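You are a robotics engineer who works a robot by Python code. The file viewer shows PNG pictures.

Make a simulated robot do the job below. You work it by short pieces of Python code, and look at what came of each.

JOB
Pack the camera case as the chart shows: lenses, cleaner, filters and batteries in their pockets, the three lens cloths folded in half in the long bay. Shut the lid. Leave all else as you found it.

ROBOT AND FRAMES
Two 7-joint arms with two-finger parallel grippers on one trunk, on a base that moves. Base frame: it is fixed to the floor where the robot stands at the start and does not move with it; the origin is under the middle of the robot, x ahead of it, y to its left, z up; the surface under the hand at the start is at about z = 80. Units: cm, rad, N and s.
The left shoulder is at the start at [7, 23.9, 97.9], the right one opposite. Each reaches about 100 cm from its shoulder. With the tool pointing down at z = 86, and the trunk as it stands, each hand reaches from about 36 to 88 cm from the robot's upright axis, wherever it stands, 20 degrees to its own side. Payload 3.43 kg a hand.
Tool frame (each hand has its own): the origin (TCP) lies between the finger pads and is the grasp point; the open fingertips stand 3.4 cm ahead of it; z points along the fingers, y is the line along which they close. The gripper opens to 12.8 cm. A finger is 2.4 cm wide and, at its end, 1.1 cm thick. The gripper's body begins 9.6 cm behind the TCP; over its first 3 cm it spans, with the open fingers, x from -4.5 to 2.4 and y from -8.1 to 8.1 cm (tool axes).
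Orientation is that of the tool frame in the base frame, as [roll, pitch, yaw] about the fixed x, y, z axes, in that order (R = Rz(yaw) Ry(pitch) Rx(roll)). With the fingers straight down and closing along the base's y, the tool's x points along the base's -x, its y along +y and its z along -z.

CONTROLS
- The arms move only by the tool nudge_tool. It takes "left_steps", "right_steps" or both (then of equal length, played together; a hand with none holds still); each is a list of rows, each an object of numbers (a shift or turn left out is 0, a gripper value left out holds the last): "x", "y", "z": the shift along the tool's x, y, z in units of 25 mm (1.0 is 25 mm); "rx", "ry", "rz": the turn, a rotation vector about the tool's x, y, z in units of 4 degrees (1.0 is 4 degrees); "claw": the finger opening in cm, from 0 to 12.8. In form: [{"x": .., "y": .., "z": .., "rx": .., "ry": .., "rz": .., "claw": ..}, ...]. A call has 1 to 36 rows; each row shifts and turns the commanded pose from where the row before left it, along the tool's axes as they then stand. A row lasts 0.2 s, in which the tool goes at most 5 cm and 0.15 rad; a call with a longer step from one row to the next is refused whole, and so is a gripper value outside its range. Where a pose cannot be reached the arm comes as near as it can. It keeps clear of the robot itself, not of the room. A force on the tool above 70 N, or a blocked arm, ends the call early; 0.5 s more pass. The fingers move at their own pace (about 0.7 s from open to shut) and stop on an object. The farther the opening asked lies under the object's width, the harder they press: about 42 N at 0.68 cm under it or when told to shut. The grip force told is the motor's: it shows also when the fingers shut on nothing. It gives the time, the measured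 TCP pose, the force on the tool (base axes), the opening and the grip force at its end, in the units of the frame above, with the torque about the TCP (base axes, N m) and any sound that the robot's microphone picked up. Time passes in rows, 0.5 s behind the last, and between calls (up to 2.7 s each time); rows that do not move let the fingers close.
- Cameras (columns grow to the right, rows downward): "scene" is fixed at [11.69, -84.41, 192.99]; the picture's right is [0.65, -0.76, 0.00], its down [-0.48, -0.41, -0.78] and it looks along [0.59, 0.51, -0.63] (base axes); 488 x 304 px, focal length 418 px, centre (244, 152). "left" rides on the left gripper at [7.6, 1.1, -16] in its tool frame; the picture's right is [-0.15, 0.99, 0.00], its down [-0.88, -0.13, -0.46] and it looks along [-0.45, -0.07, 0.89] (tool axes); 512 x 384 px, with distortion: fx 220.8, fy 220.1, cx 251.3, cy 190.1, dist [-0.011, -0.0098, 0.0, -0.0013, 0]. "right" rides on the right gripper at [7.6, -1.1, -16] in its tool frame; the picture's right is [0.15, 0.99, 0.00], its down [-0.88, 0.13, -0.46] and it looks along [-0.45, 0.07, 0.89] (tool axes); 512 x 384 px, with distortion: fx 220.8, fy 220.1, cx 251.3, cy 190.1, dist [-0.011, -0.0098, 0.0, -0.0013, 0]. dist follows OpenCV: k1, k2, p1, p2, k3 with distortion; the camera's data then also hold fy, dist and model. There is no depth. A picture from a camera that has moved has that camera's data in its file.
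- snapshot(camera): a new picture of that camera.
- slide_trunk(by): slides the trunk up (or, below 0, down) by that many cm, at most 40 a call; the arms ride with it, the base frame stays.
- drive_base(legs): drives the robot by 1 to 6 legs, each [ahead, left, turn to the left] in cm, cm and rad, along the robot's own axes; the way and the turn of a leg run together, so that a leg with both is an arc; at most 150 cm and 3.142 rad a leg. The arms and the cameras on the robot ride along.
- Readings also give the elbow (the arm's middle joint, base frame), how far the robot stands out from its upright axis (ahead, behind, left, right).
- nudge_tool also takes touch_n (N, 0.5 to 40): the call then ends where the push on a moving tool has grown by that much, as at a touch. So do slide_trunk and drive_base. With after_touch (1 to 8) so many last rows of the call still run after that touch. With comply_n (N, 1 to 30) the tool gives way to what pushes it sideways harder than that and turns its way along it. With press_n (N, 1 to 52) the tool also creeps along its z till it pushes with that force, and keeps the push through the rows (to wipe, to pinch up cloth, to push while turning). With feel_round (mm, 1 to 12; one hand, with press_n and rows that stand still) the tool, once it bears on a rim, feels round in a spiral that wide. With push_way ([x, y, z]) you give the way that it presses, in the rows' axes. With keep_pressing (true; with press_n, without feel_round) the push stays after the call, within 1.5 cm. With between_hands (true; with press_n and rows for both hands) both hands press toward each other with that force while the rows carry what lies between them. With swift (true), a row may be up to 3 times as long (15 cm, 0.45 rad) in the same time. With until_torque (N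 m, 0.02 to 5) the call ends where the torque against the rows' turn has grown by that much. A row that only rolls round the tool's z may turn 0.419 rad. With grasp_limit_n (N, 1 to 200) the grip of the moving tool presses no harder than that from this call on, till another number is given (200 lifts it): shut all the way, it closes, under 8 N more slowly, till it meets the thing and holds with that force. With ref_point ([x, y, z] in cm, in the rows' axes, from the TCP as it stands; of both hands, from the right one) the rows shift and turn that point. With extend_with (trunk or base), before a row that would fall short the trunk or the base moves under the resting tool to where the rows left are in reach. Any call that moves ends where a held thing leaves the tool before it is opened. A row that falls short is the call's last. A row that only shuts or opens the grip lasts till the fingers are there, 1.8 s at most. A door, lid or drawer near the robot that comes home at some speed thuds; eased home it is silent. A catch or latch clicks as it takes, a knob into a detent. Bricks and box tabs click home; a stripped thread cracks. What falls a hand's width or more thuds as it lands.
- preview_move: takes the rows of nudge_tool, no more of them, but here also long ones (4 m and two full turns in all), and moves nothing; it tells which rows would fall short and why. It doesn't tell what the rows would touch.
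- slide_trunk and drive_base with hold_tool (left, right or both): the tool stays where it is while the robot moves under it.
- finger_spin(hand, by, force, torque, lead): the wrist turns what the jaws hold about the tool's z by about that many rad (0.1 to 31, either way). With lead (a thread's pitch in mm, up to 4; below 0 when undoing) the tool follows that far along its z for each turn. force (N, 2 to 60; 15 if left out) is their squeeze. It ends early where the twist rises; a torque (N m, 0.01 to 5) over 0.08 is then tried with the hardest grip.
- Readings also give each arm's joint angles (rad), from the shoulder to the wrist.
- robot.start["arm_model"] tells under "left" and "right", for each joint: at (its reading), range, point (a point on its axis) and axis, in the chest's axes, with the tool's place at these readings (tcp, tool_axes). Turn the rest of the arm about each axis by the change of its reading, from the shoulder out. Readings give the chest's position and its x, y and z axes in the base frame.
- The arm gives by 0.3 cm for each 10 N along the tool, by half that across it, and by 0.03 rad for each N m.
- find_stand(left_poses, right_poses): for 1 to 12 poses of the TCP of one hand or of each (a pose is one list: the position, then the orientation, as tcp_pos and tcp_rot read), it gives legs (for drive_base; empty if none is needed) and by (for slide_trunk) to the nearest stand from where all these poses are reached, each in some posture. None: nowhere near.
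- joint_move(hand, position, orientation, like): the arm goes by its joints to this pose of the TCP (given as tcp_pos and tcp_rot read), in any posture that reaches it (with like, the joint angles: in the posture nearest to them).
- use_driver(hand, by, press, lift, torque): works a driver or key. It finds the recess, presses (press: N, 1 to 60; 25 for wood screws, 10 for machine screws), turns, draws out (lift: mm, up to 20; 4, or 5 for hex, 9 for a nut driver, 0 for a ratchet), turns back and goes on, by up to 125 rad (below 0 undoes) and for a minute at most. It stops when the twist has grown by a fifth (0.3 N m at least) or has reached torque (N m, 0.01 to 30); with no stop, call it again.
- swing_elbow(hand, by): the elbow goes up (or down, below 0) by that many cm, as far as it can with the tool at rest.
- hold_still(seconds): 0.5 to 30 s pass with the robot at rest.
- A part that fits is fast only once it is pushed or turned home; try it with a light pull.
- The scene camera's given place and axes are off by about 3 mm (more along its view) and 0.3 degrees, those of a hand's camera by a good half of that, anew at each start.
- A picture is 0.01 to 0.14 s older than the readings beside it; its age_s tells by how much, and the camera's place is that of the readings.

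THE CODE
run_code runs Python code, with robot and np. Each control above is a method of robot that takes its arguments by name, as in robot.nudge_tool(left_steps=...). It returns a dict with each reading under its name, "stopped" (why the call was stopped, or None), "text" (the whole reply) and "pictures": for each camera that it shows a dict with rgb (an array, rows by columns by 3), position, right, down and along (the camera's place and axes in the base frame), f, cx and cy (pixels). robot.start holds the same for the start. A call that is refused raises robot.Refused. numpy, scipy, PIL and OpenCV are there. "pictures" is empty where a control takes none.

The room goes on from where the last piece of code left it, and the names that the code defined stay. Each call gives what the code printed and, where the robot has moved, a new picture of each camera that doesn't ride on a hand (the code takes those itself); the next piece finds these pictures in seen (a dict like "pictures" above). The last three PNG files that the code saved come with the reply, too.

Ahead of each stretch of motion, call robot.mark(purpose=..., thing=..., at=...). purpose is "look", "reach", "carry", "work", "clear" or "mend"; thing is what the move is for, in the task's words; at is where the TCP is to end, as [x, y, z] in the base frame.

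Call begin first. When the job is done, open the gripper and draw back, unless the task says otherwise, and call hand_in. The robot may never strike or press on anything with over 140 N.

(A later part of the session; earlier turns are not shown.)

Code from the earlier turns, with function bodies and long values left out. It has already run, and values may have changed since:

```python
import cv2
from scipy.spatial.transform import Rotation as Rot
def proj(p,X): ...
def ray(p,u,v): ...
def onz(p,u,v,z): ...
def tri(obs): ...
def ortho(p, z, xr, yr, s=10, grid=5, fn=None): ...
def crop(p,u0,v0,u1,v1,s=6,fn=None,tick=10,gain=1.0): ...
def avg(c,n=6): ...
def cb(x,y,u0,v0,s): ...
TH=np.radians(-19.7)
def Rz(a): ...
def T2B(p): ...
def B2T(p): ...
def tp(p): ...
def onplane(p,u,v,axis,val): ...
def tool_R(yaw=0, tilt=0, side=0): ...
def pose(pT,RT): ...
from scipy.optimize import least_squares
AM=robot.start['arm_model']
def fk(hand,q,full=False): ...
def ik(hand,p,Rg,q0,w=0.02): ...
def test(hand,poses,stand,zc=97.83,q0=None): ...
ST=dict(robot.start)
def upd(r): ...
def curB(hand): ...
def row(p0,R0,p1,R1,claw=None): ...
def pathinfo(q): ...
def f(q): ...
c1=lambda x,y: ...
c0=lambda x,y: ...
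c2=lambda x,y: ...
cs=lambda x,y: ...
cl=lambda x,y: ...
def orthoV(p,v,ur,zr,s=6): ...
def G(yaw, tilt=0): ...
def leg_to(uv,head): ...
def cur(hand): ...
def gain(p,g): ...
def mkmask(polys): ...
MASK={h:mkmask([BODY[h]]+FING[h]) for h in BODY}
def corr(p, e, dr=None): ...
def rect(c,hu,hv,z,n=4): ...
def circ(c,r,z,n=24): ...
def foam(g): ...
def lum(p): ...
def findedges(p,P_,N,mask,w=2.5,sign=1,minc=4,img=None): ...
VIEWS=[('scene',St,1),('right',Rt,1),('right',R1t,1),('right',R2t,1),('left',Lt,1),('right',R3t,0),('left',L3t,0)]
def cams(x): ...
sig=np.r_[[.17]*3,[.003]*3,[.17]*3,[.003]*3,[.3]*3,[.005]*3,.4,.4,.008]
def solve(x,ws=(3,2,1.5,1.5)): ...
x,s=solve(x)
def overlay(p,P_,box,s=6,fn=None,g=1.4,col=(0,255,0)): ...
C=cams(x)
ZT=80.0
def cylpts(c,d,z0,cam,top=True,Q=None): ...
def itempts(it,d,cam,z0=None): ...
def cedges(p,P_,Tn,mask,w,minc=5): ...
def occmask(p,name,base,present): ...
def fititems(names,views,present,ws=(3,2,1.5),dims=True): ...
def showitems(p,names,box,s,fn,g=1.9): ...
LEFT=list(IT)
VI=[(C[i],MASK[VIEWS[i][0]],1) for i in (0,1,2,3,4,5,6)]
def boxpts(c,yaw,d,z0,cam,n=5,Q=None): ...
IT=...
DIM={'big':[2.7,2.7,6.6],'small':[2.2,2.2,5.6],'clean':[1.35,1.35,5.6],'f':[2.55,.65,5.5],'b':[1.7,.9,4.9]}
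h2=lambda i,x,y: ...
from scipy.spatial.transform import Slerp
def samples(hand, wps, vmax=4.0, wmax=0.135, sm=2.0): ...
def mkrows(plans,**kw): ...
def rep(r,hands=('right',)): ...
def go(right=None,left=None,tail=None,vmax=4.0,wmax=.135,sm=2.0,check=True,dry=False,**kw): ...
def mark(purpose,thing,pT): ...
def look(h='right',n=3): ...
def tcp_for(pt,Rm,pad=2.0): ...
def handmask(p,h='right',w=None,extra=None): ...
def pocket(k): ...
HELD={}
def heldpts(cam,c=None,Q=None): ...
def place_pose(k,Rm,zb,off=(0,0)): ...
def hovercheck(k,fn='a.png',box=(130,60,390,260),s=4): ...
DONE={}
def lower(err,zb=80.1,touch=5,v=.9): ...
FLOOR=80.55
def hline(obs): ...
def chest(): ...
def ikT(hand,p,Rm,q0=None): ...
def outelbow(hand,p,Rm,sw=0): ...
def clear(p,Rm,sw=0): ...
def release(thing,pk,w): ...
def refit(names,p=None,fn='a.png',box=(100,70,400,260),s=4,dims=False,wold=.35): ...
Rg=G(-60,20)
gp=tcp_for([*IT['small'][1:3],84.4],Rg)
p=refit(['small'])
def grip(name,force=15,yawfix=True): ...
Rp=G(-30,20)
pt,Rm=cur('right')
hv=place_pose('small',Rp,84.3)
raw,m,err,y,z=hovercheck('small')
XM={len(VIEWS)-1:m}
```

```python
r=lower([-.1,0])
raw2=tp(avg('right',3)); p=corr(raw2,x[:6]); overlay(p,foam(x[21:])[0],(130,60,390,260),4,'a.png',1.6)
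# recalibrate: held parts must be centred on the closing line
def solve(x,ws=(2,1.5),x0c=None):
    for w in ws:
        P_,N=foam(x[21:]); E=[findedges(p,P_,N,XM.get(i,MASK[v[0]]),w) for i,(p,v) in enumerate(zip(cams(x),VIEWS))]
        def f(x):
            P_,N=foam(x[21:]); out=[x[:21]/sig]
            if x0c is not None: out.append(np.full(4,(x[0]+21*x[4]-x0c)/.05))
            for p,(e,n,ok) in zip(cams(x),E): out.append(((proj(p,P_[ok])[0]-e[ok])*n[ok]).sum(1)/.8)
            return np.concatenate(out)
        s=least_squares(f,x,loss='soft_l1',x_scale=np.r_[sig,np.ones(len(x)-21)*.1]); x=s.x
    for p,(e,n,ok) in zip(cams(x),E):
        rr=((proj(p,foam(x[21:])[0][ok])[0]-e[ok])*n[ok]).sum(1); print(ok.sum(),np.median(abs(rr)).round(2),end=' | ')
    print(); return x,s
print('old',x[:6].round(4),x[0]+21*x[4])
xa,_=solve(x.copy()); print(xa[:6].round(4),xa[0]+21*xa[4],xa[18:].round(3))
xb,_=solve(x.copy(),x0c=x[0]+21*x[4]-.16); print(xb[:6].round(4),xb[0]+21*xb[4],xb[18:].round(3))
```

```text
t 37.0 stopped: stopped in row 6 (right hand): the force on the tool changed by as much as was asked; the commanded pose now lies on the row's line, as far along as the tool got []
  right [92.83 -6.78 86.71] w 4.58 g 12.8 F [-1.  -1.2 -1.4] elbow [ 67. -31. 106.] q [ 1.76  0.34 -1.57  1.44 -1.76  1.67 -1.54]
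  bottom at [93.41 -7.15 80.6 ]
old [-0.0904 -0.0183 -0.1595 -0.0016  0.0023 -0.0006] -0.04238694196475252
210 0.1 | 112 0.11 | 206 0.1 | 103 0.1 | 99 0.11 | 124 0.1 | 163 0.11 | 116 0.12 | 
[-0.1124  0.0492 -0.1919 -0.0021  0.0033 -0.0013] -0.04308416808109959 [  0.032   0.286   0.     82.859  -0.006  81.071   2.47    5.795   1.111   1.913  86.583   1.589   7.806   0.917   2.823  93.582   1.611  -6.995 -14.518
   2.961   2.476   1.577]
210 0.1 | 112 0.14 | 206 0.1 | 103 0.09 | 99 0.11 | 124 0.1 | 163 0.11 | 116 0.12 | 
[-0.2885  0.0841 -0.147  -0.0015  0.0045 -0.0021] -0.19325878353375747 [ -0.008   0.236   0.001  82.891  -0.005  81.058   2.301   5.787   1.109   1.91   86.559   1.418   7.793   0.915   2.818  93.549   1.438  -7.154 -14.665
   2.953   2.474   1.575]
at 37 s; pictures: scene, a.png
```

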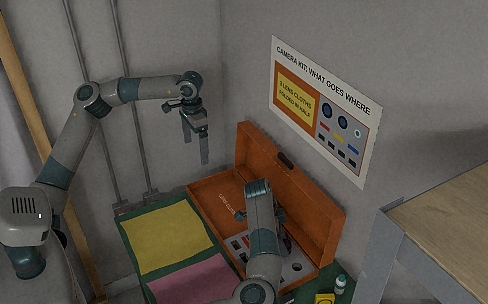

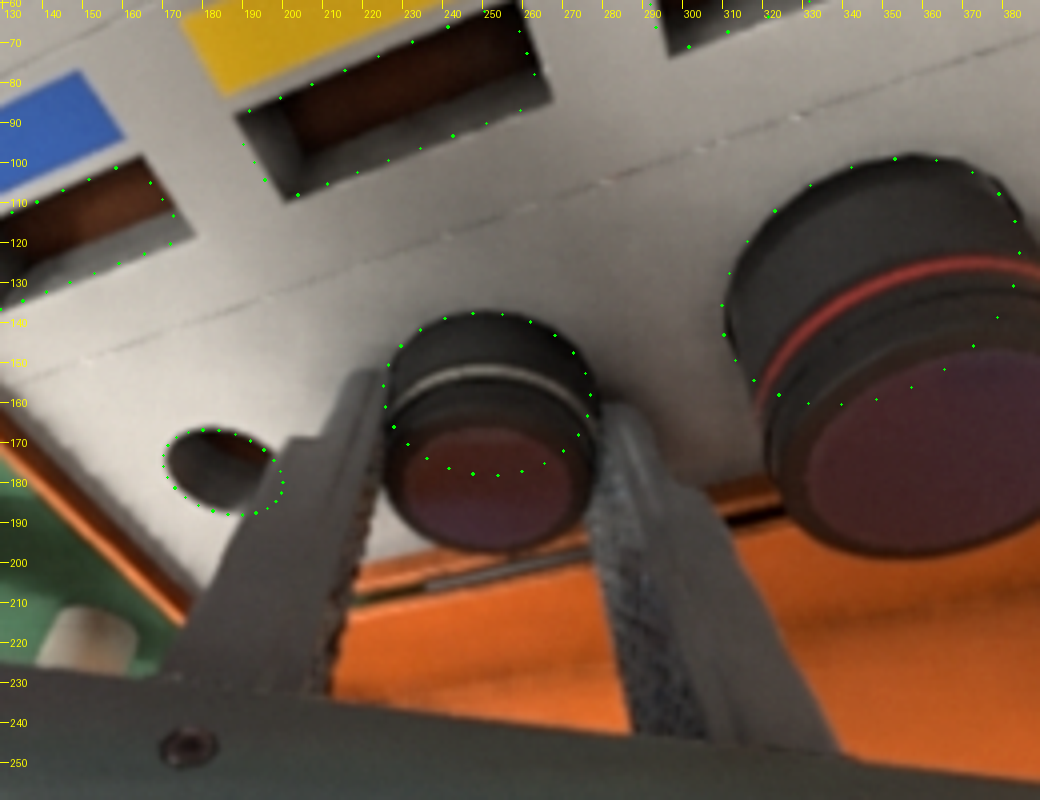

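```python
VI[7]=(corr(VI[7][0],xb[:6]-x[:6]),VI[7][1],1); x=xb; C=cams(x)
for i in range(7): VI[i]=(C[i],VI[i][1],1)
VI.append((C[7],XM[7],1))
fititems(LEFT,VI,LEFT,dims=False)
def grid(xs,ys,zs): return np.array([[a,b,c] for a in xs for b in ys for c in zs],float)
ls=np.linspace
def handpts(w):
    f=[grid(ls(-1.2,1.2,3),[s*w/2,s*(w/2+1.1)],ls(1.4,3.4,3)) for s in(1,-1)]+[grid(ls(-1.2,1.2,3),[s*w/2,s*(w/2+2.2)],ls(-9.6,1.3,12)) for s in(1,-1)]
    return np.vstack(f+[grid(ls(-4.5,2.4,5),ls(-8.1,8.1,12),[-9.6,-12.6]),grid(ls(-4.5,3,4),ls(-7,7,7),[-15]),grid(ls(-5,5,4),ls(-5,5,4),ls(-17,-28,5))*[.9,.9,1],grid([7,10.5],[-3.5,0,3.5],[-14.5,-19])])
LIDA=np.radians(4.6)
def boxd(P_,c,Q,hs):
    d=np.abs((P_-c)@Q)-hs; return (np.linalg.norm(np.maximum(d,0),axis=1)+np.minimum(d.max(1),0)).min()
def obstacles(skip=()):
    O={'wall':([117.3,0,100],np.eye(3),[10,200,100]),'shelf':([87.7,-95.4,80],np.eye(3),[20,40,80]),'table':([78.6,-8,75],np.eye(3),[28.6,44.6,5]),'foam':([88,-6,81.4],np.eye(3),[10,12.3,1.45]),
       'front':([77.95,8.6,82.1],np.eye(3),[.3,27.8,2.05]),'back':([98.2,8.6,82.1],np.eye(3),[.3,27.8,2.05]),'rside':([88,-18.8,82.1],np.eye(3),[10.4,.3,2.05]),'lside':([88,36.1,82.1],np.eye(3),[10.4,.3,2.05])}
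    Q=Rot.from_euler('y',LIDA).as_matrix(); h0=np.array([98.6,8.6,84.2])
    O['lidtop']=(h0+Q@[2.6,0,20.5],Q,[2.6,27.8,.3]); O['lidback']=(h0+Q@[4.9,0,10.4],Q,[.3,27.8,10.4]); O['lidbot']=(h0+Q@[2.6,0,.3],Q,[2.6,27.8,.3])
    O['lidR']=(h0+Q@[2.6,-27.5,10.4],Q,[2.6,.3,10.4]); O['lidL']=(h0+Q@[2.6,27.5,10.4],Q,[2.6,.3,10.4])
    for k in IT:
        if k in skip or (k not in LEFT and k not in DONE): continue
        d=DIM[IT[k][4]]; hh=7.7 if k=='clean' else d[2]; hs=[d[0],d[1] if IT[k][0]=='b' else d[0],hh/2]
        if k in LEFT: O[k]=([*IT[k][1:3],80+hh/2],Rz(IT[k][3]),hs)
        else: O[k]=([*pocket(DONE[k])[:2],FLOOR+hh/2],Rz(np.pi/2),hs)
    return O
def pathcheck(wps,w,hand='right',skip=(),held=False,**kw):
    at,T_,_=samples(hand,wps,**kw); O=obstacles(skip); best={}
    for t in ls(0,T_,60):
        p,Rm,c=at(t); w=c if c is not None else w; H=handpts(w)@Rm.T+p
        sets=[('',H)]
        if held:
            it=IT[HELD['name']]; d=DIM[it[4]]; B=grid(ls(-d[0],d[0],5),ls(-1,1,3)*(d[1] if it[0]=='b' else d[0]),ls(0,d[2],4))
            if it[0]=='c': B[:,:2]*=np.minimum(1,d[0]/np.maximum(np.hypot(B[:,0],B[:,1]),1e-6))[:,None]
            sets.append(('held-',(B@HELD['Q'].T+HELD['c'])@Rm.T+p))
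        for nm,H in sets:
            for k,(c_,Q,hs) in O.items():
                d=boxd(H,np.array(c_),Q,np.array(hs))
                if d<best.get(nm+k,(99,))[0]: best[nm+k]=(round(float(d),1),round(t/T_,2))
    print('  nearest:',sorted(best.items(),key=lambda a:a[1][0])[:7]); return best
Rg=G(15,30); gp=tcp_for([*IT['clean'][1:3],84.8],Rg); pt,Rm=cur('right')
DONE['small']='small'
W=[(pt+[-1.5,0,7],Rm,None,2.5),([91,-20,95],G(0,27),4.6),(gp+[-4,-.6,6.5],Rg),(gp,Rg,None,1.6)]
pathcheck(W,5.6,skip=('clean','small')); go(right=W,dry=True); print(clear(gp,Rg))
```

```text
clean [100.99 -26.46] yaw 0.0 60
red [ 78.52 -45.94] yaw -47.0 90
yellow [ 93.54 -28.36] yaw -26.6 92
blue [102.4  -35.37] yaw 17.7 46
A [ 83.86 -23.09] yaw 0.4 129
B [ 87.09 -46.85] yaw 11.3 83
C [ 93.57 -39.32] yaw -41.9 96
D [102.8  -43.44] yaw -22.8 57
  nearest: [('foam', (0.2, np.float64(0.0))), ('big', (0.4, np.float64(0.0))), ('back', (1.1, np.float64(0.0))), ('lidbot', (1.9, np.float64(0.03))), ('lidR', (2.6, np.float64(1.0))), ('table', (3.0, np.float64(1.0))), ('yellow', (3.0, np.float64(0.75)))]
16 rows: every row is in reach
arm 2.9 shelf 17.7 wall 6.1 reach 63.2
at 37 s; pictures: scene
```

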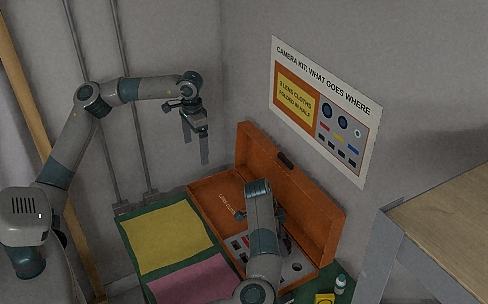

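```python
release('small lens','small',5.5)
pt,Rm=cur('right'); mark('reach','cleaner',gp)
W[0]=(pt+[-1.5,0,7],Rm,None,2.5)
r=go(right=W); print(gp); p=refit(['clean'])
crop(p,0,0,512,384,2,'b.png',tick=50,gain=1.3)
```

```text
t 37.6 stopped: None []
  right [92.87 -6.79 86.76] w 5.47 g 0.0 F [-1.1 -0.9 -0.1] elbow [ 67. -31. 106.] q [ 1.76  0.34 -1.57  1.44 -1.75  1.67 -1.55]
t 42.3 stopped: None []
  right [100.09 -26.67  86.49] w 4.58 g 0.0 F [-0.7 -0.7  0.8] elbow [ 60. -47. 101.] q [ 1.65  0.76 -1.45  1.4  -1.74  1.26 -2.74]
[100.02187464 -26.71535346  86.53205081]
clean [101.03 -26.57] yaw 0.0 66
at 42 s; pictures: scene, a.png, b.png
```

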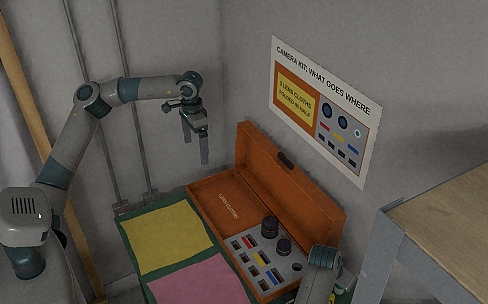

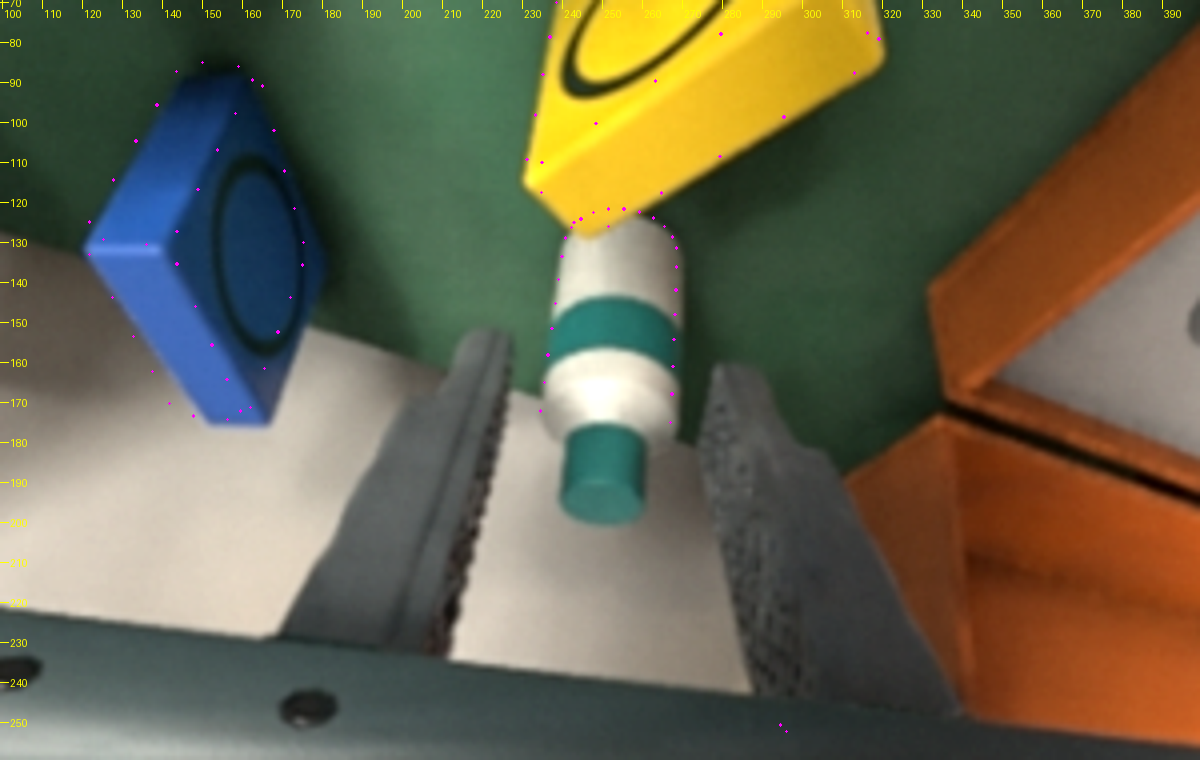

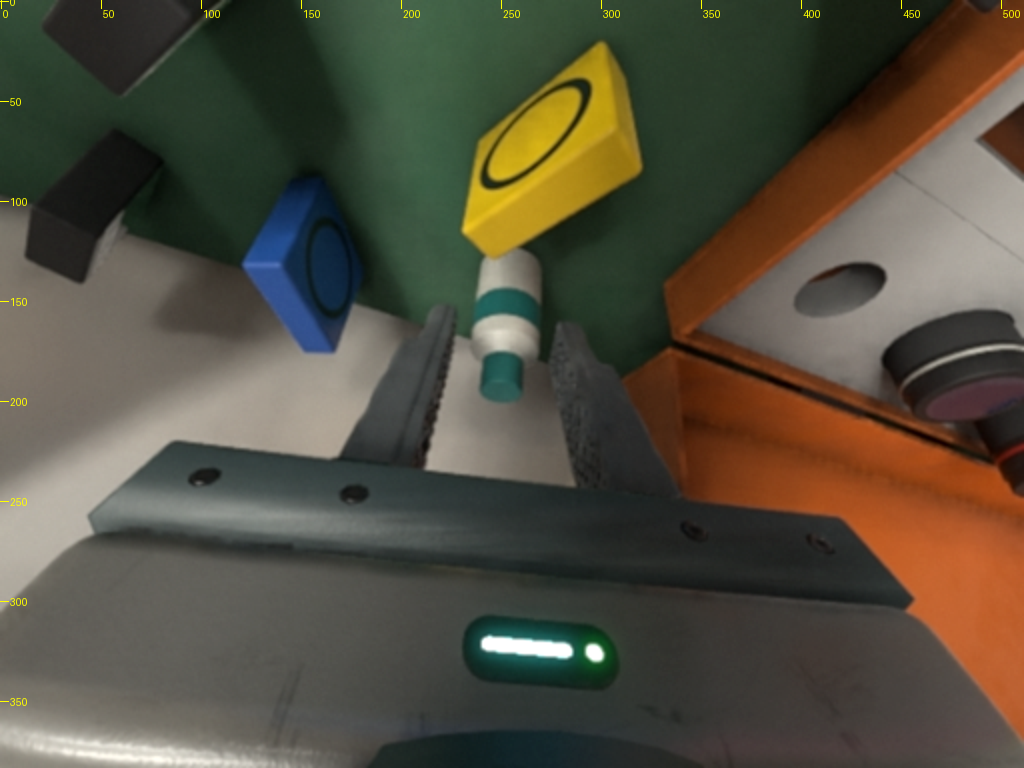

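```python
IT['blue'][1:4]=[102.6,-35.3,np.radians(15)]
fititems(['blue','yellow','clean'],[(a,b,.2) for a,b,c in VI[:7]]+VI[7:],LEFT,ws=(4,3,2,1.5),dims=False)
showitems(VI[-1][0],LEFT,(100,20,400,230),4,'b.png',1.5)
def grip(name,force=15):
    pt,Rm=cur('right'); it=IT[name]; c=np.array([it[1],it[2],ZT]); dy=(Rm.T@(c-pt))[1]
    rows=[{'claw':0}]
    if abs(dy)>.12: rows=[{'y':float(dy/2.5)},{'claw':0}]
    r=upd(robot.nudge_tool(right_steps=rows,grasp_limit_n=force)); rep(r)
    if ST['right_gripper_force']<.5*force: r=upd(robot.hold_still(seconds=.5)); rep(r)
    assert ST['right_gripper_force']>.5*force and ST['right_width']>1
    pt,Rm=cur('right'); Q=Rz(it[3]); cT=Rm.T@(c-pt); print('  item in tool',cT.round(2),'dy was %.2f'%dy); cT[1]=0
    Qt=Rm.T@Q
    if it[0]=='b':
        j=int(np.argmax(abs(Qt[1]))); tgt=np.array([0,np.sign(Qt[1,j]),0]); ax=np.cross(Qt[:,j],tgt); print('  squared by %.1f deg'%np.degrees(np.linalg.norm(ax))); Qt=Rot.from_rotvec(ax).as_matrix()@Qt
    HELD.update(name=name,c=cT,Q=Qt); LEFT.remove(name); return r
grip('clean',9)
Rp=G(0,30); pt,Rm=cur('right'); hv=place_pose('clean',Rp,84.4); mark('carry','cleaner',place_pose('clean',Rp,FLOOR))
W=[(pt+[-.7,0,7.5],Rg,None,2.5),(pt+[-6.5,2,7.8],G(8,30)),(hv+[-.3,-1.5,3],Rp,None,3),(hv,Rp,None,1.6)]
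b=pathcheck(W,2.8,held=True)
assert min(v[0] for k,v in b.items() if 'table' not in k)>1.0
r=go(right=W)
raw,m,err,y,z=hovercheck('clean')
```

```text
blue [102.53 -35.09] yaw 25.2 53
yellow [ 93.56 -28.29] yaw -28.0 109
clean [101.04 -26.56] yaw 0.0 68
t 44.0 stopped: None []
  right [100.07 -26.85  86.51] w 2.89 g 11.2 F [-0.8 -0.3  2. ] elbow [ 60. -47. 101.] q [ 1.65  0.76 -1.45  1.4  -1.74  1.26 -2.74]
  item in tool [2.4  0.03 6.14] dy was -0.16
  nearest: [('held-table', (0.0, np.float64(0.0))), ('held-foam', (1.5, np.float64(1.0))), ('held-rside', (2.3, np.float64(0.9))), ('lidR', (2.6, np.float64(0.02))), ('held-yellow', (2.9, np.float64(0.39))), ('table', (3.0, np.float64(0.0))), ('held-back', (3.0, np.float64(0.97)))]
t 46.8 stopped: None []
  right [ 92.52 -14.71  90.93] w 2.89 g 11.0 F [-1.5 -0.9  0.3] elbow [ 62. -43. 105.] q [ 1.78  0.63 -1.5   1.71 -1.84  1.48 -2.06]
  pockets: n 95 shift [ 0.113  0.032 -0.069  0.   ]
  held: n 15 shift [ 0.049  0.014 -0.   ]
  to go [ 0.07  0.   -1.59] yaw of held -15.0
at 47 s; pictures: scene, b.png, a.png
```

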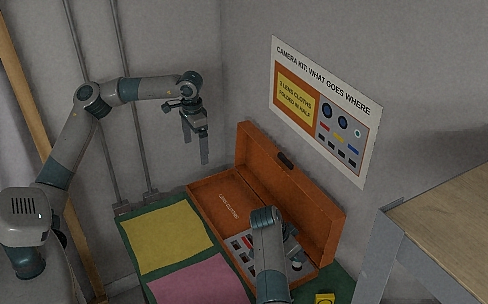

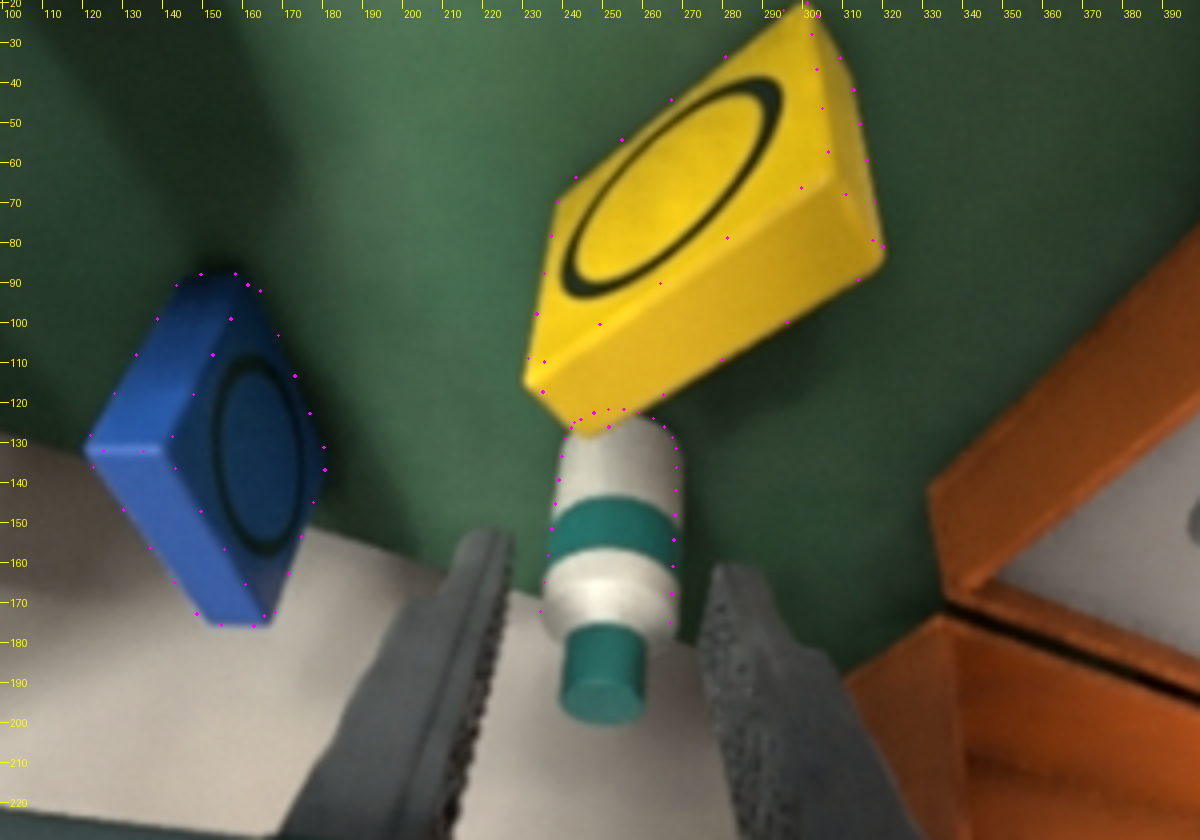

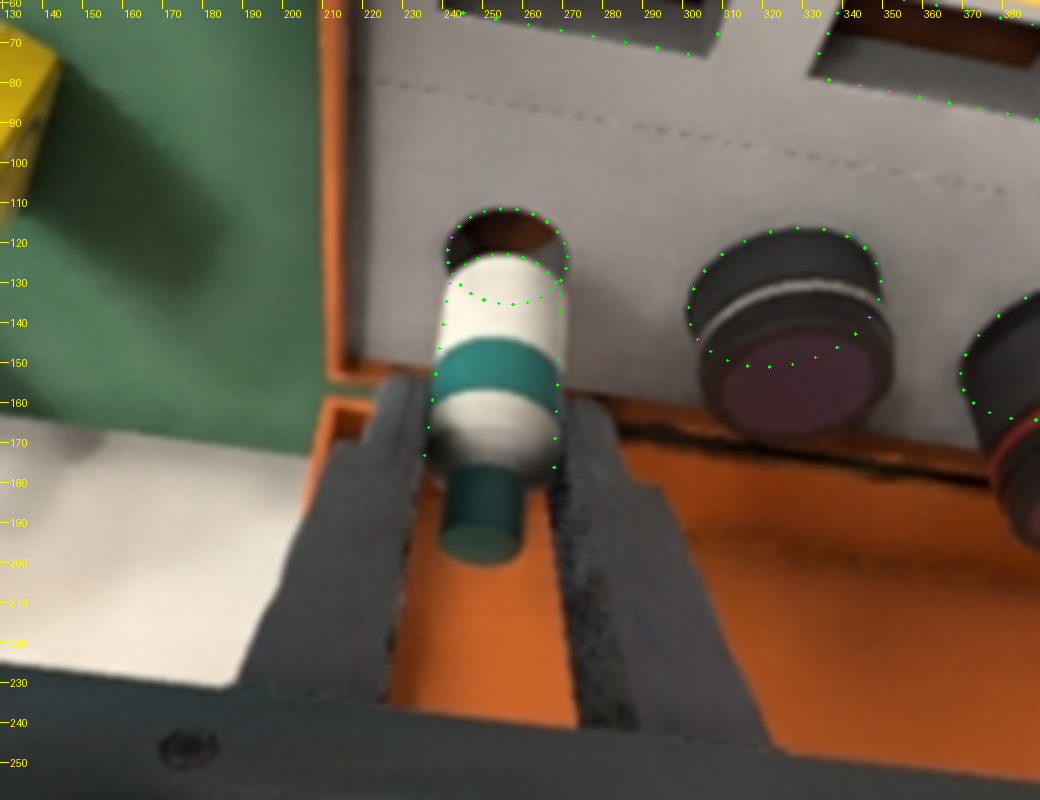

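```python
r=lower([.06,0],touch=4)
p=look(); overlay(p,foam(x[21:])[0],(130,60,390,260),4,'a.png',1.4)
```

```text
t 49.4 stopped: stopped in row 6 (right hand): the force on the tool changed by as much as was asked; the commanded pose now lies on the row's line, as far along as the tool got []
  right [ 92.53 -14.6   87.09] w 2.87 g 10.3 F [0.5 0.3 1.4] elbow [ 63. -43. 103.] q [ 1.72  0.65 -1.52  1.74 -1.9   1.44 -2.03]
  bottom at [ 93.52 -14.58  80.58]
at 49 s; pictures: scene, a.png
```

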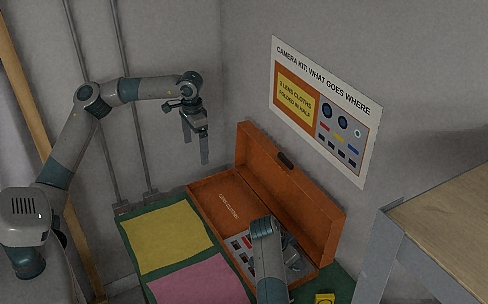

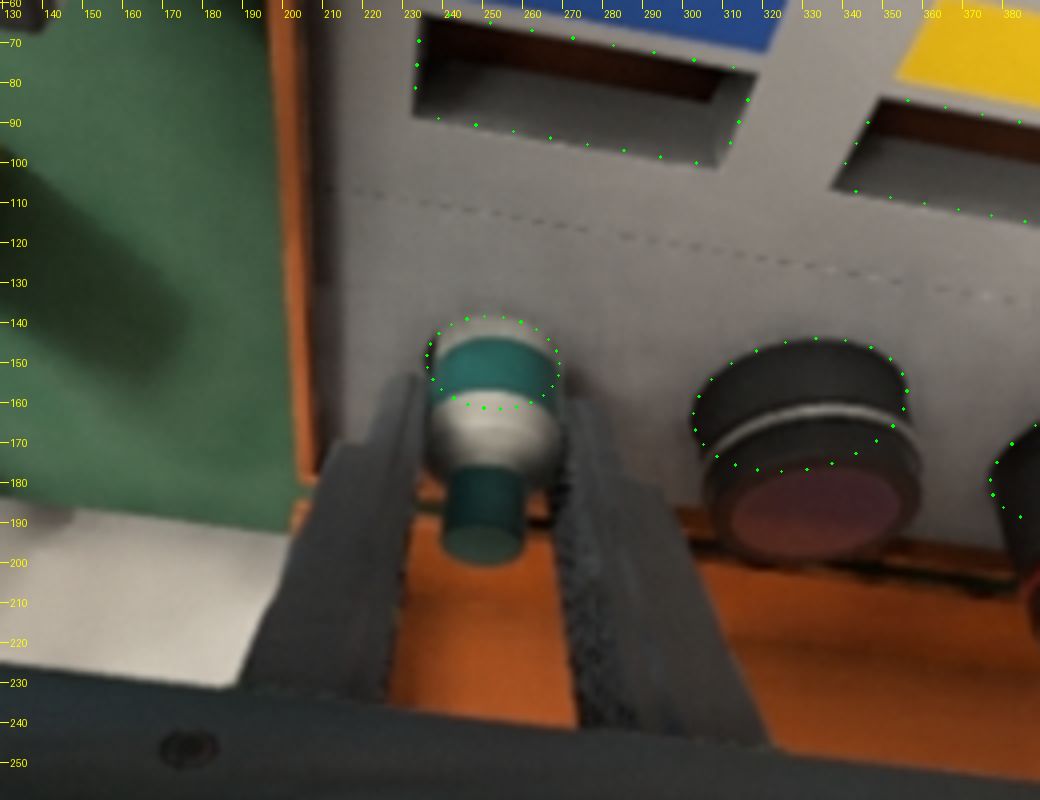

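```python
NAME={'red':'red filter','yellow':'yellow filter','blue':'blue filter','A':'battery','B':'battery','C':'battery','D':'battery'}
def reachW(k,Rg,padz,op,up=6.5,mid=None):
    gp=tcp_for([*IT[k][1:3],padz],Rg); pt,Rm=cur('right')
    a=pt+[0,0,up]-1.2*np.r_[Rm[:2,2],0]; pre=gp+[0,0,7]-4*np.r_[Rg[:2,2],0]
    Rmid=Slerp([0,1],Rot.from_matrix([Rm,Rg]))(.55).as_matrix()
    md=(a+pre)/2 if mid is None else np.array(mid,float); md[2]=max(md[2],95)
    return [(a,Rm,None,2.5),(md,Rmid,op),(pre,Rg),(gp,Rg,None,1.7)],gp
def okpath(b,lim=.9,ign=('table','foam')):
    bad={k:v for k,v in b.items() if v[0]<lim and not any(i in k for i in ign) and .06<v[1]}
    if bad: print('BAD',bad)
    return not bad
release('cleaner','clean',3.8)
Rg=G(np.degrees(IT['red'][3]),15); W,gp=reachW('red',Rg,84.5,3.4,up=8)
b=pathcheck(W,3.8,skip=('red','clean')); print(clear(gp,Rg))
assert okpath(b)
mark('reach','red filter',gp); r=go(right=W); print(gp); p=refit(['red'])
```

```text
t 49.9 stopped: None []
  right [ 92.57 -14.71  87.07] w 3.76 g 0.0 F [-0.6  0.3  1.4] elbow [ 63. -43. 103.] q [ 1.72  0.65 -1.52  1.74 -1.9   1.44 -2.04]
  nearest: [('foam', (0.7, np.float64(0.0))), ('rside', (0.8, np.float64(0.0))), ('small', (1.1, np.float64(0.0))), ('back', (2.6, np.float64(0.0))), ('table', (2.8, np.float64(1.0))), ('shelf', (3.0, np.float64(1.0))), ('lidbot', (3.3, np.float64(0.0)))]
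arm 3.4 shelf 2.1 wall 21.9 reach 52.9
t 54.0 stopped: None []
  right [ 78.16 -45.6   86.41] w 3.48 g 0.0 F [-0.5 -0.3 -0.1] elbow [ 45. -58. 102.] q [ 1.78  1.18 -1.53  1.82 -1.7   1.74 -1.72]
[ 78.16196822 -45.55681233  86.43185165]
red [ 78.48 -45.97] yaw -46.1 112
at 54 s; pictures: scene, a.png
```

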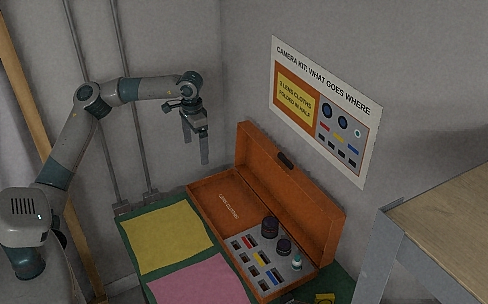

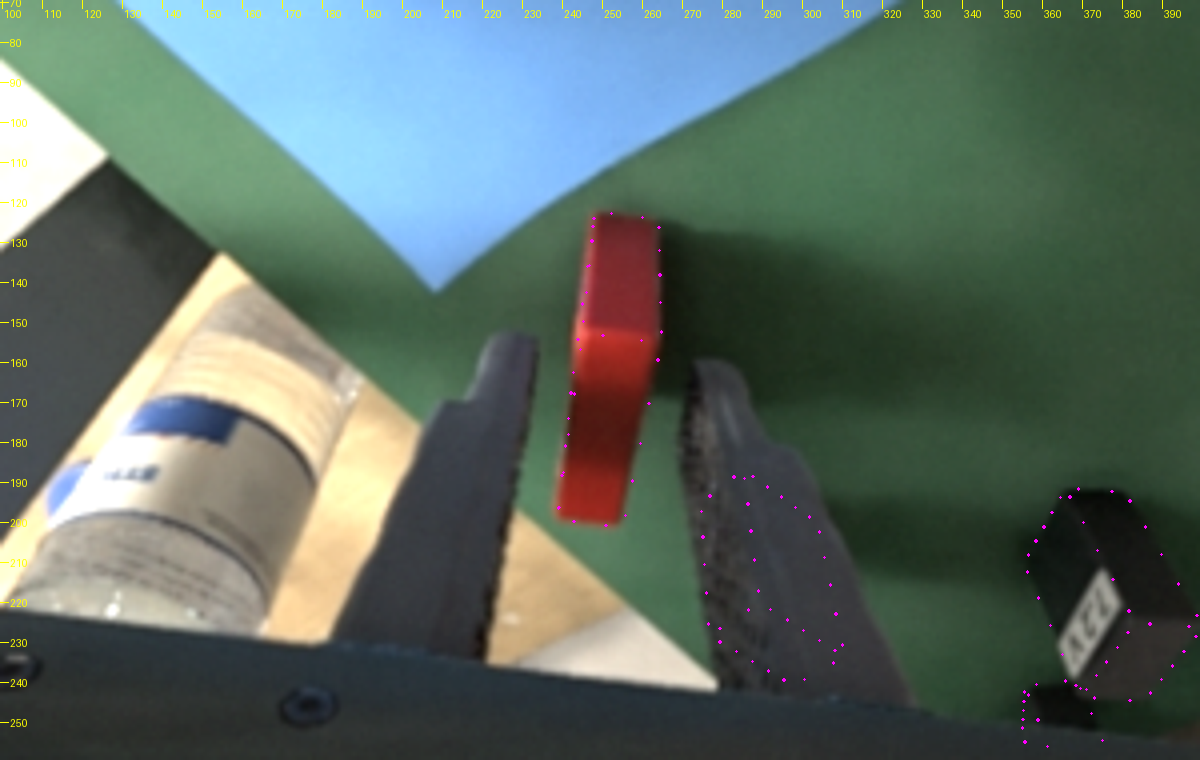

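```python
YP=-90+np.degrees(x[22])
def carryW(pk,Rp,up=8,zb=84.3,mid=None):
    pt,Rm=cur('right'); hv=place_pose(pk,Rp,zb); top=place_pose(pk,Rp,88.6)
    a=pt+[0,0,up]; md=(a+top)/2 if mid is None else np.array([*mid,(a[2]+top[2])/2])
    Rmid=Slerp([0,1],Rot.from_matrix([Rm,Rp]))(.55).as_matrix()
    return [(a,Rm,None,2.5),(md+[0,0,.5],Rmid),(top,Rp),(hv,Rp,None,1.6)]
grip('red',12)
W=carryW('red',G(YP,15)); b=pathcheck(W,1.5,held=True); assert okpath(b,.8)
mark('carry','red filter',place_pose('red',G(YP,15),FLOOR)); r=go(right=W)
raw,m,err,y,z=hovercheck('red'); VIEWS.append(('right',raw,0)); XM[len(VIEWS)-1]=m
```

```text
t 55.8 stopped: None []
  right [ 78.13 -45.62  86.46] w 1.56 g 7.2 F [-1.  -0.9  0.3] elbow [ 45. -58. 102.] q [ 1.78  1.18 -1.53  1.82 -1.7   1.74 -1.72]
  item in tool [1.17 0.01 6.37] dy was -0.03
  squared by 0.7 deg
  nearest: [('held-table', (-0.0, np.float64(0.0))), ('held-foam', (1.4, np.float64(1.0))), ('big', (2.0, np.float64(1.0))), ('shelf', (2.8, np.float64(0.0))), ('table', (2.9, np.float64(0.0))), ('held-big', (3.4, np.float64(0.86))), ('held-A', (3.5, np.float64(0.47)))]
t 60.7 stopped: None []
  right [86.82  2.1  90.63] w 1.56 g 7.3 F [-0.4  0.4  0.3] elbow [ 67. -19. 114.] q [ 1.98  0.06 -1.84  1.16 -1.24  1.74 -0.54]
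  pockets: n 48 shift [-0.118  0.138 -0.017 -0.002]
  held: n 14 shift [-0.053  0.118 -0.006]
  to go [-0.29 -0.14 -1.3 ] yaw of held -90.8
at 61 s; pictures: scene, a.png
```

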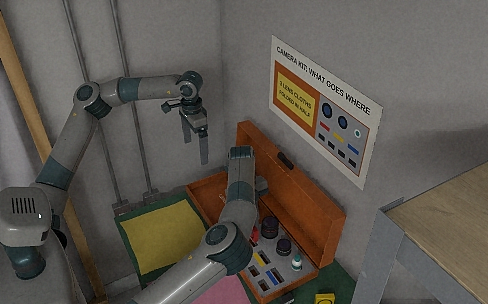

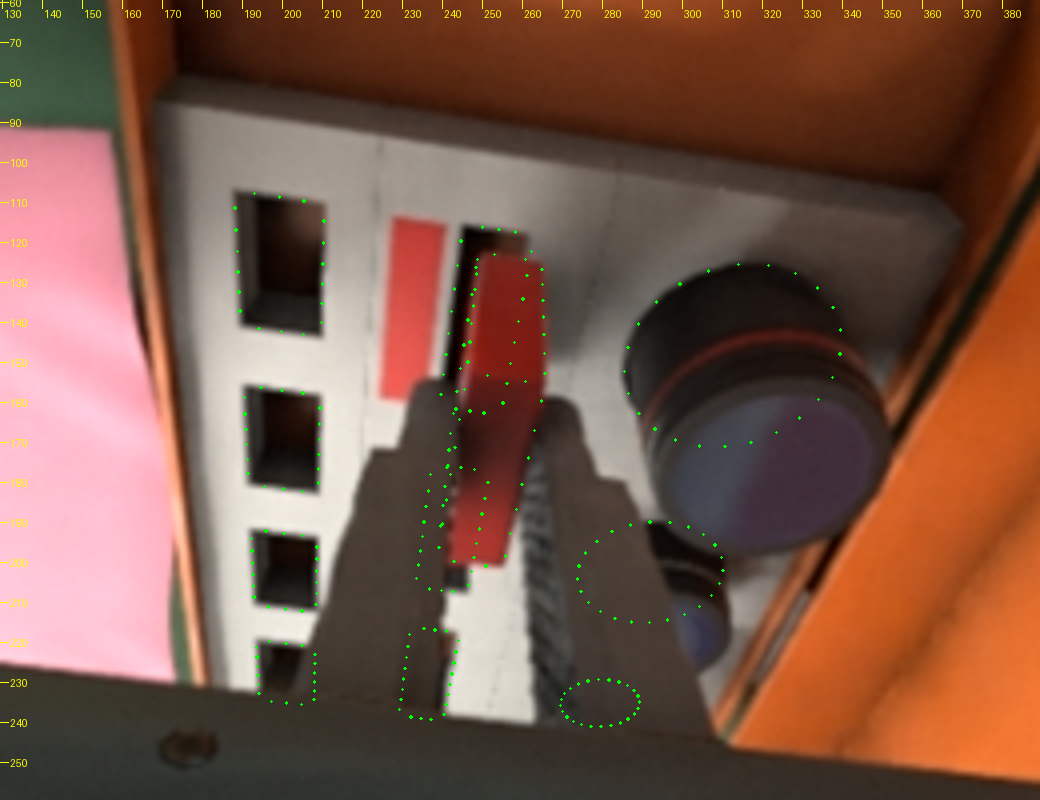

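```python
r=lower([-.29,-.14],touch=4)
p=look(); overlay(p,foam(x[21:])[0],(130,60,390,260),4,'a.png',1.2)
```

```text
t 63.2 stopped: stopped in row 6 (right hand): the force on the tool changed by as much as was asked; the commanded pose now lies on the row's line, as far along as the tool got []
  right [86.56  1.9  86.98] w 1.56 g 7.1 F [ 0.  -0.9  0.9] elbow [ 67. -20. 112.] q [ 1.93  0.07 -1.86  1.22 -1.27  1.7  -0.5 ]
  bottom at [86.56  1.37 80.52]
at 63 s; pictures: scene, a.png
```

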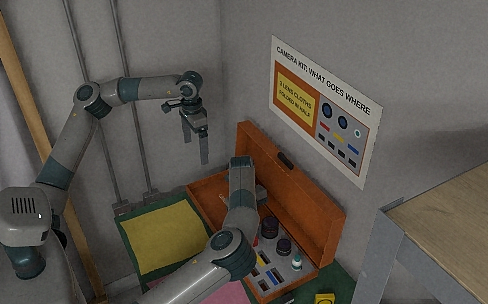

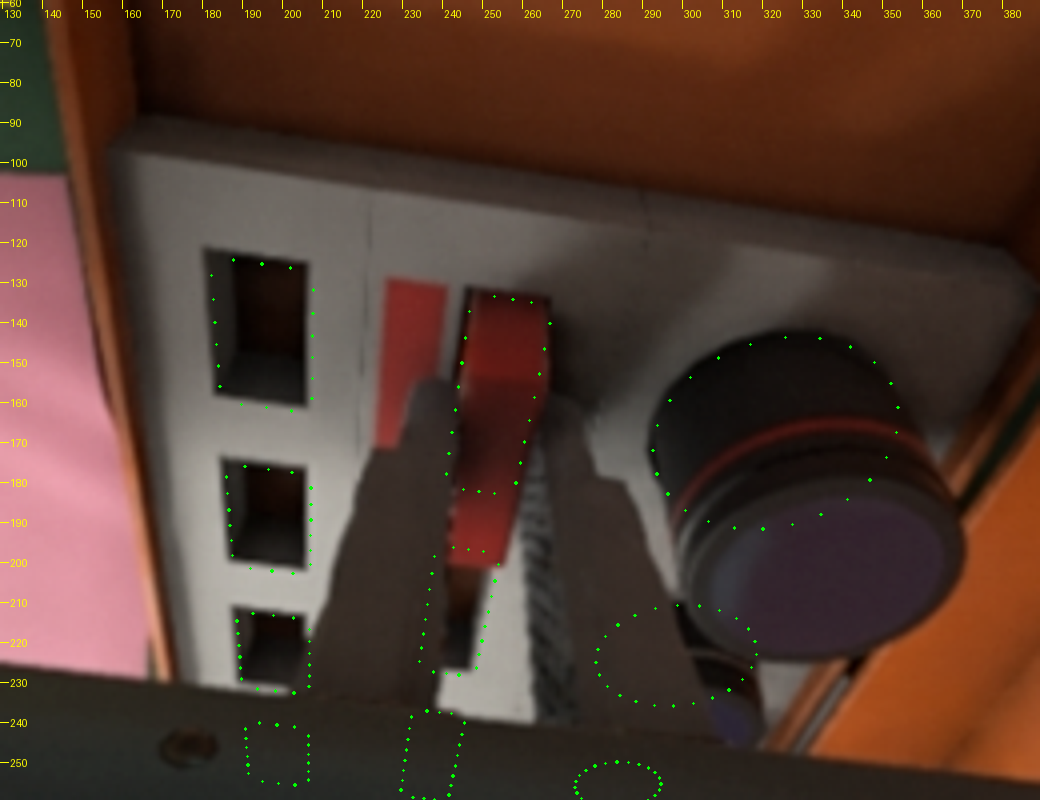

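```python
xn,_=solve(x.copy(),x0c=x[0]+21*x[4]+.03); print(xn[:6].round(4),xn[18:].round(3))
for i in range(7,len(VI)): VI[i]=(corr(VI[i][0],xn[:6]-x[:6]),VI[i][1],1)
x=xn; C=cams(x)
for i in range(7): VI[i]=(C[i],VI[i][1],1)
fititems(LEFT,[(a,b,.3) for a,b,c in VI[:7]]+VI[7:],LEFT,dims=False); YP=-90+np.degrees(x[22])
release('red filter','red',2.4)
Rg=G(np.degrees(IT['yellow'][3]),15); W,gp=reachW('yellow',Rg,84.5,3.4,mid=(87,-14,95))
b=pathcheck(W,2.4,skip=('red','yellow')); print(clear(gp,Rg))
assert okpath(b)
mark('reach','yellow filter',gp); r=go(right=W); print(gp); p=refit(['yellow'])
```

```text
210 0.1 | 112 0.1 | 206 0.1 | 103 0.1 | 100 0.1 | 124 0.1 | 163 0.11 | 116 0.11 | 47 0.15 | 
[-0.1619  0.0527 -0.2105 -0.0021  0.004  -0.0016] [  0.013   0.281   0.     82.87   -0.005  81.044   2.477   5.807   1.114   1.918  86.559   1.565   7.808   0.917   2.825  93.559   1.596  -7.021 -14.545
   2.96    2.475   1.577]
yellow [ 93.48 -28.18] yaw -27.8 124
blue [102.39 -34.97] yaw 25.8 86
A [ 83.9  -22.97] yaw 1.2 127
B [ 87.02 -46.75] yaw 14.4 87
C [ 93.57 -39.19] yaw -41.6 117
D [102.93 -43.41] yaw -24.3 77
t 64.2 stopped: None []
  right [86.51  1.87 86.99] w 2.45 g 0.1 F [-1.1 -0.7  0.3] elbow [ 67. -20. 112.] q [ 1.93  0.07 -1.86  1.22 -1.27  1.7  -0.5 ]
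  nearest: [('foam', (0.5, np.float64(0.0))), ('big', (0.9, np.float64(0.0))), ('lidR', (2.7, np.float64(0.92))), ('table', (2.8, np.float64(1.0))), ('lidtop', (3.0, np.float64(0.68))), ('clean', (3.0, np.float64(0.56))), ('front', (5.0, np.float64(0.0)))]
arm 3.6 shelf 18.5 wall 8.9 reach 62.1
t 68.8 stopped: None []
  right [ 93.03 -27.96  86.52] w 3.46 g 0.0 F [-1.2 -0.8  0.5] elbow [ 60. -45. 108.] q [ 1.9   0.7  -1.8   1.46 -1.57  1.49 -1.92]
[ 93.0248192  -27.9368501   86.43185165]
yellow [ 93.5 -28.2] yaw -27.1 150
at 69 s; pictures: scene, a.png
```

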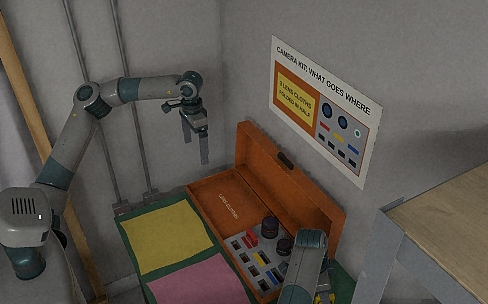

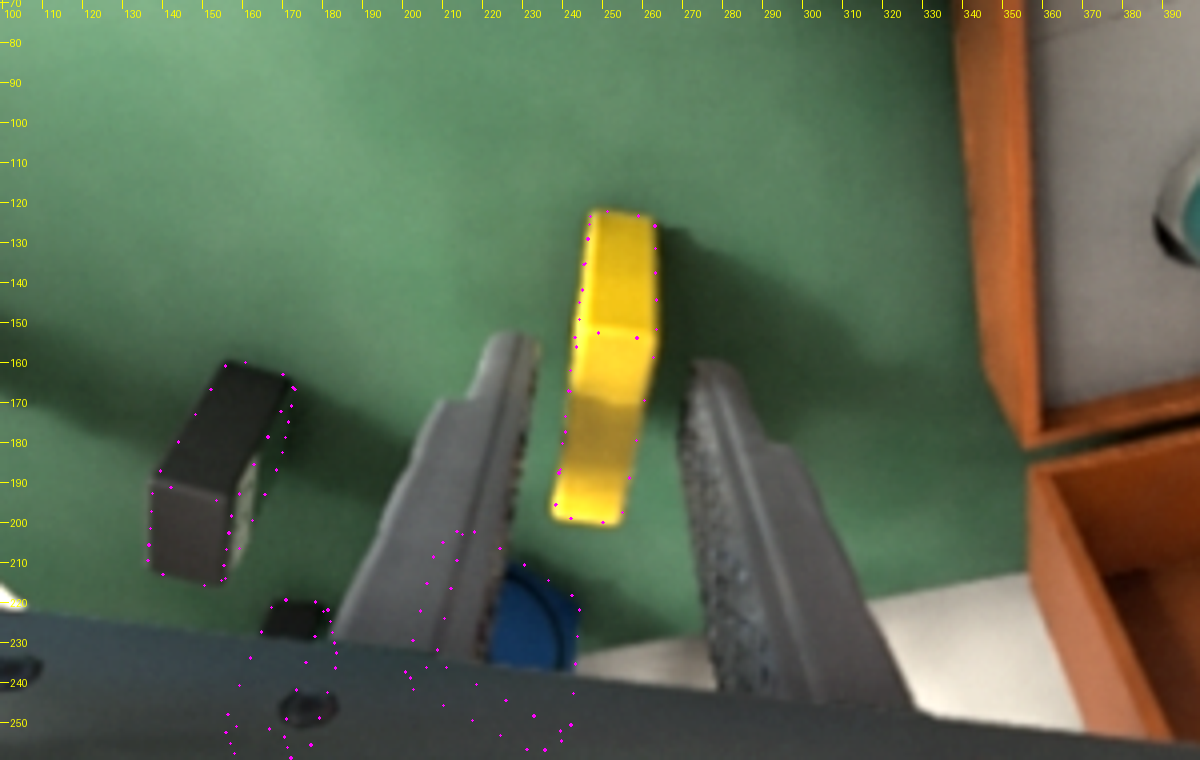

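```python
grip('yellow',12)
Rp=G(YP,15); W=carryW('yellow',Rp,up=7.5,mid=(86.5,-21)); W[0]=(W[0][0]+[-1.5,0,0],)+W[0][1:]
b=pathcheck(W,1.5,held=True); assert okpath(b,.8)
mark('carry','yellow filter',place_pose('yellow',Rp,FLOOR)); r=go(right=W)
raw,m,err,y,z=hovercheck('yellow')
```

```text
t 70.4 stopped: None []
  right [ 93.01 -27.92  86.52] w 1.56 g 8.3 F [-0.2 -1.1  1.1] elbow [ 60. -45. 108.] q [ 1.9   0.7  -1.81  1.46 -1.57  1.49 -1.92]
  item in tool [ 1.14 -0.02  6.44] dy was -0.02
  squared by 0.8 deg
  nearest: [('held-table', (-0.0, np.float64(0.0))), ('held-foam', (1.4, np.float64(1.0))), ('held-red', (2.6, np.float64(0.86))), ('lidR', (2.7, np.float64(0.0))), ('table', (2.9, np.float64(0.0))), ('held-A', (3.1, np.float64(0.44))), ('small', (3.3, np.float64(1.0)))]
t 74.9 stopped: None []
  right [86.57 -5.68 90.8 ] w 1.56 g 7.8 F [-1.2 -0.8  0.1] elbow [ 66. -27. 114.] q [ 1.99  0.23 -1.85  1.32 -1.27  1.74 -0.56]
  pockets: n 63 shift [-0.014  0.011 -0.02  -0.   ]
  held: n 14 shift [-0.157  0.255 -0.099]
  to go [ 0.12 -0.26 -1.43] yaw of held -95.8
at 75 s; pictures: scene, a.png
```

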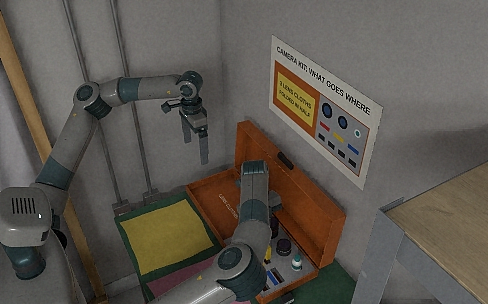

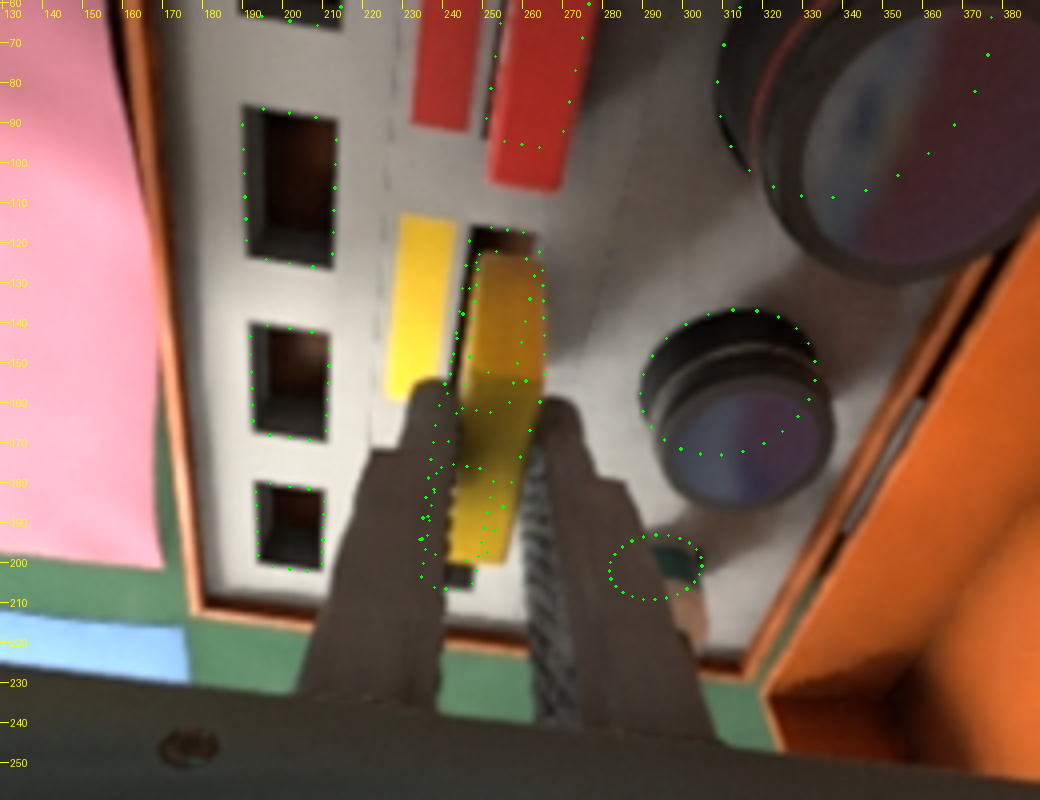

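```python
def hovercheck(k,fn='a.png',box=(170,80,330,240),s=6):
    raw=tp(avg('right',4)); p=corr(raw,x[:6]); pt,Rm=cur('right')
    hp=heldpts(p['position'])[0]; m=handmask(p,extra=hp)
    for kk,pk in DONE.items():
        it=list(IT[kk]); it[1:3]=pocket(pk)[:2]; it[3]=np.pi/2; d=list(DIM[it[4]])
        if kk=='clean': d[2]=7.8
        uv,zz=proj(p,itempts(it,d,p['position'],FLOOR)[0])
        if np.abs(uv).max()>1500: continue
        t=np.zeros_like(m); cv2.fillConvexPoly(t,cv2.convexHull(uv.round().astype(np.int32)),1); m|=cv2.dilate(t,np.ones((7,7),np.uint8))
    P0,N=foam(x[21:]); o=pocket(k); y=np.zeros(4)
    mv=lambda y:(P0-o)@Rz(y[3]).T+o+y[:3]
    for w in(3,2,1.5):
        e,n,ok=findedges(p,mv(y),N,m,w)
        y=least_squares(lambda y:np.r_[((proj(p,mv(y)[ok])[0]-e[ok])*n[ok]).sum(1)/.5,y/[.5,.5,.07,.005]],y,loss='soft_l1').x
    print('  pockets: n',ok.sum(),'shift',y.round(3)); okp=ok
    m2=cv2.erode(handmask(p),np.ones((5,5),np.uint8)); z=np.zeros(3)
    def hq(z):
        Ry=Rot.from_euler('y',z[2]).as_matrix(); piv=np.array([0,0,2.]); return HELD['c']+(Ry-np.eye(3))@(HELD['c']-piv)+Rm.T@(z[0]*np.r_[Rm[:2,0],0]/np.linalg.norm(Rm[:2,0]))+[0,z[1],0],Ry@HELD['Q']
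    for w in(3,2,1.5):
        a,b,c=heldpts(p['position'],*hq(z)); e,n,ok=cedges(p,a,b,m2,w); ok&=c==1
        z=least_squares(lambda z:np.r_[((proj(p,heldpts(p['position'],*hq(z))[0][ok])[0]-e[ok])*n[ok]).sum(1)/.7,z/[.2,.06,.01]],z,loss='soft_l1').x
    print('  held: n',ok.sum(),'shift x,y,pitch',z.round(3))
    a,b,c=heldpts(p['position'],*hq(z)); overlay(p,np.vstack([mv(y)[okp],a[c>0]]),box,s,fn,1.4)
    bot=pt+Rm@hq(z)[0]; err=(o+y[:3]-bot); Qw=Rm@hq(z)[1]
    print('  to go',err.round(2),'yaw of held %.1f'%np.degrees(np.arctan2(Qw[1,0],Qw[0,0])),'up',Qw[:,2].round(3))
    return raw,m,err,y,z
DIM['f'][1]=.76
raw,m,err,y,z=hovercheck('yellow')
```

```text
pockets: n 63 shift [-0.012  0.014 -0.014 -0.   ]
  held: n 16 shift x,y,pitch [0.251 0.07  0.002]
  to go [-0.1  -0.26 -1.42] yaw of held -90.1 up [-0.002 -0.004  1.   ]
at 75 s; pictures: a.png
```

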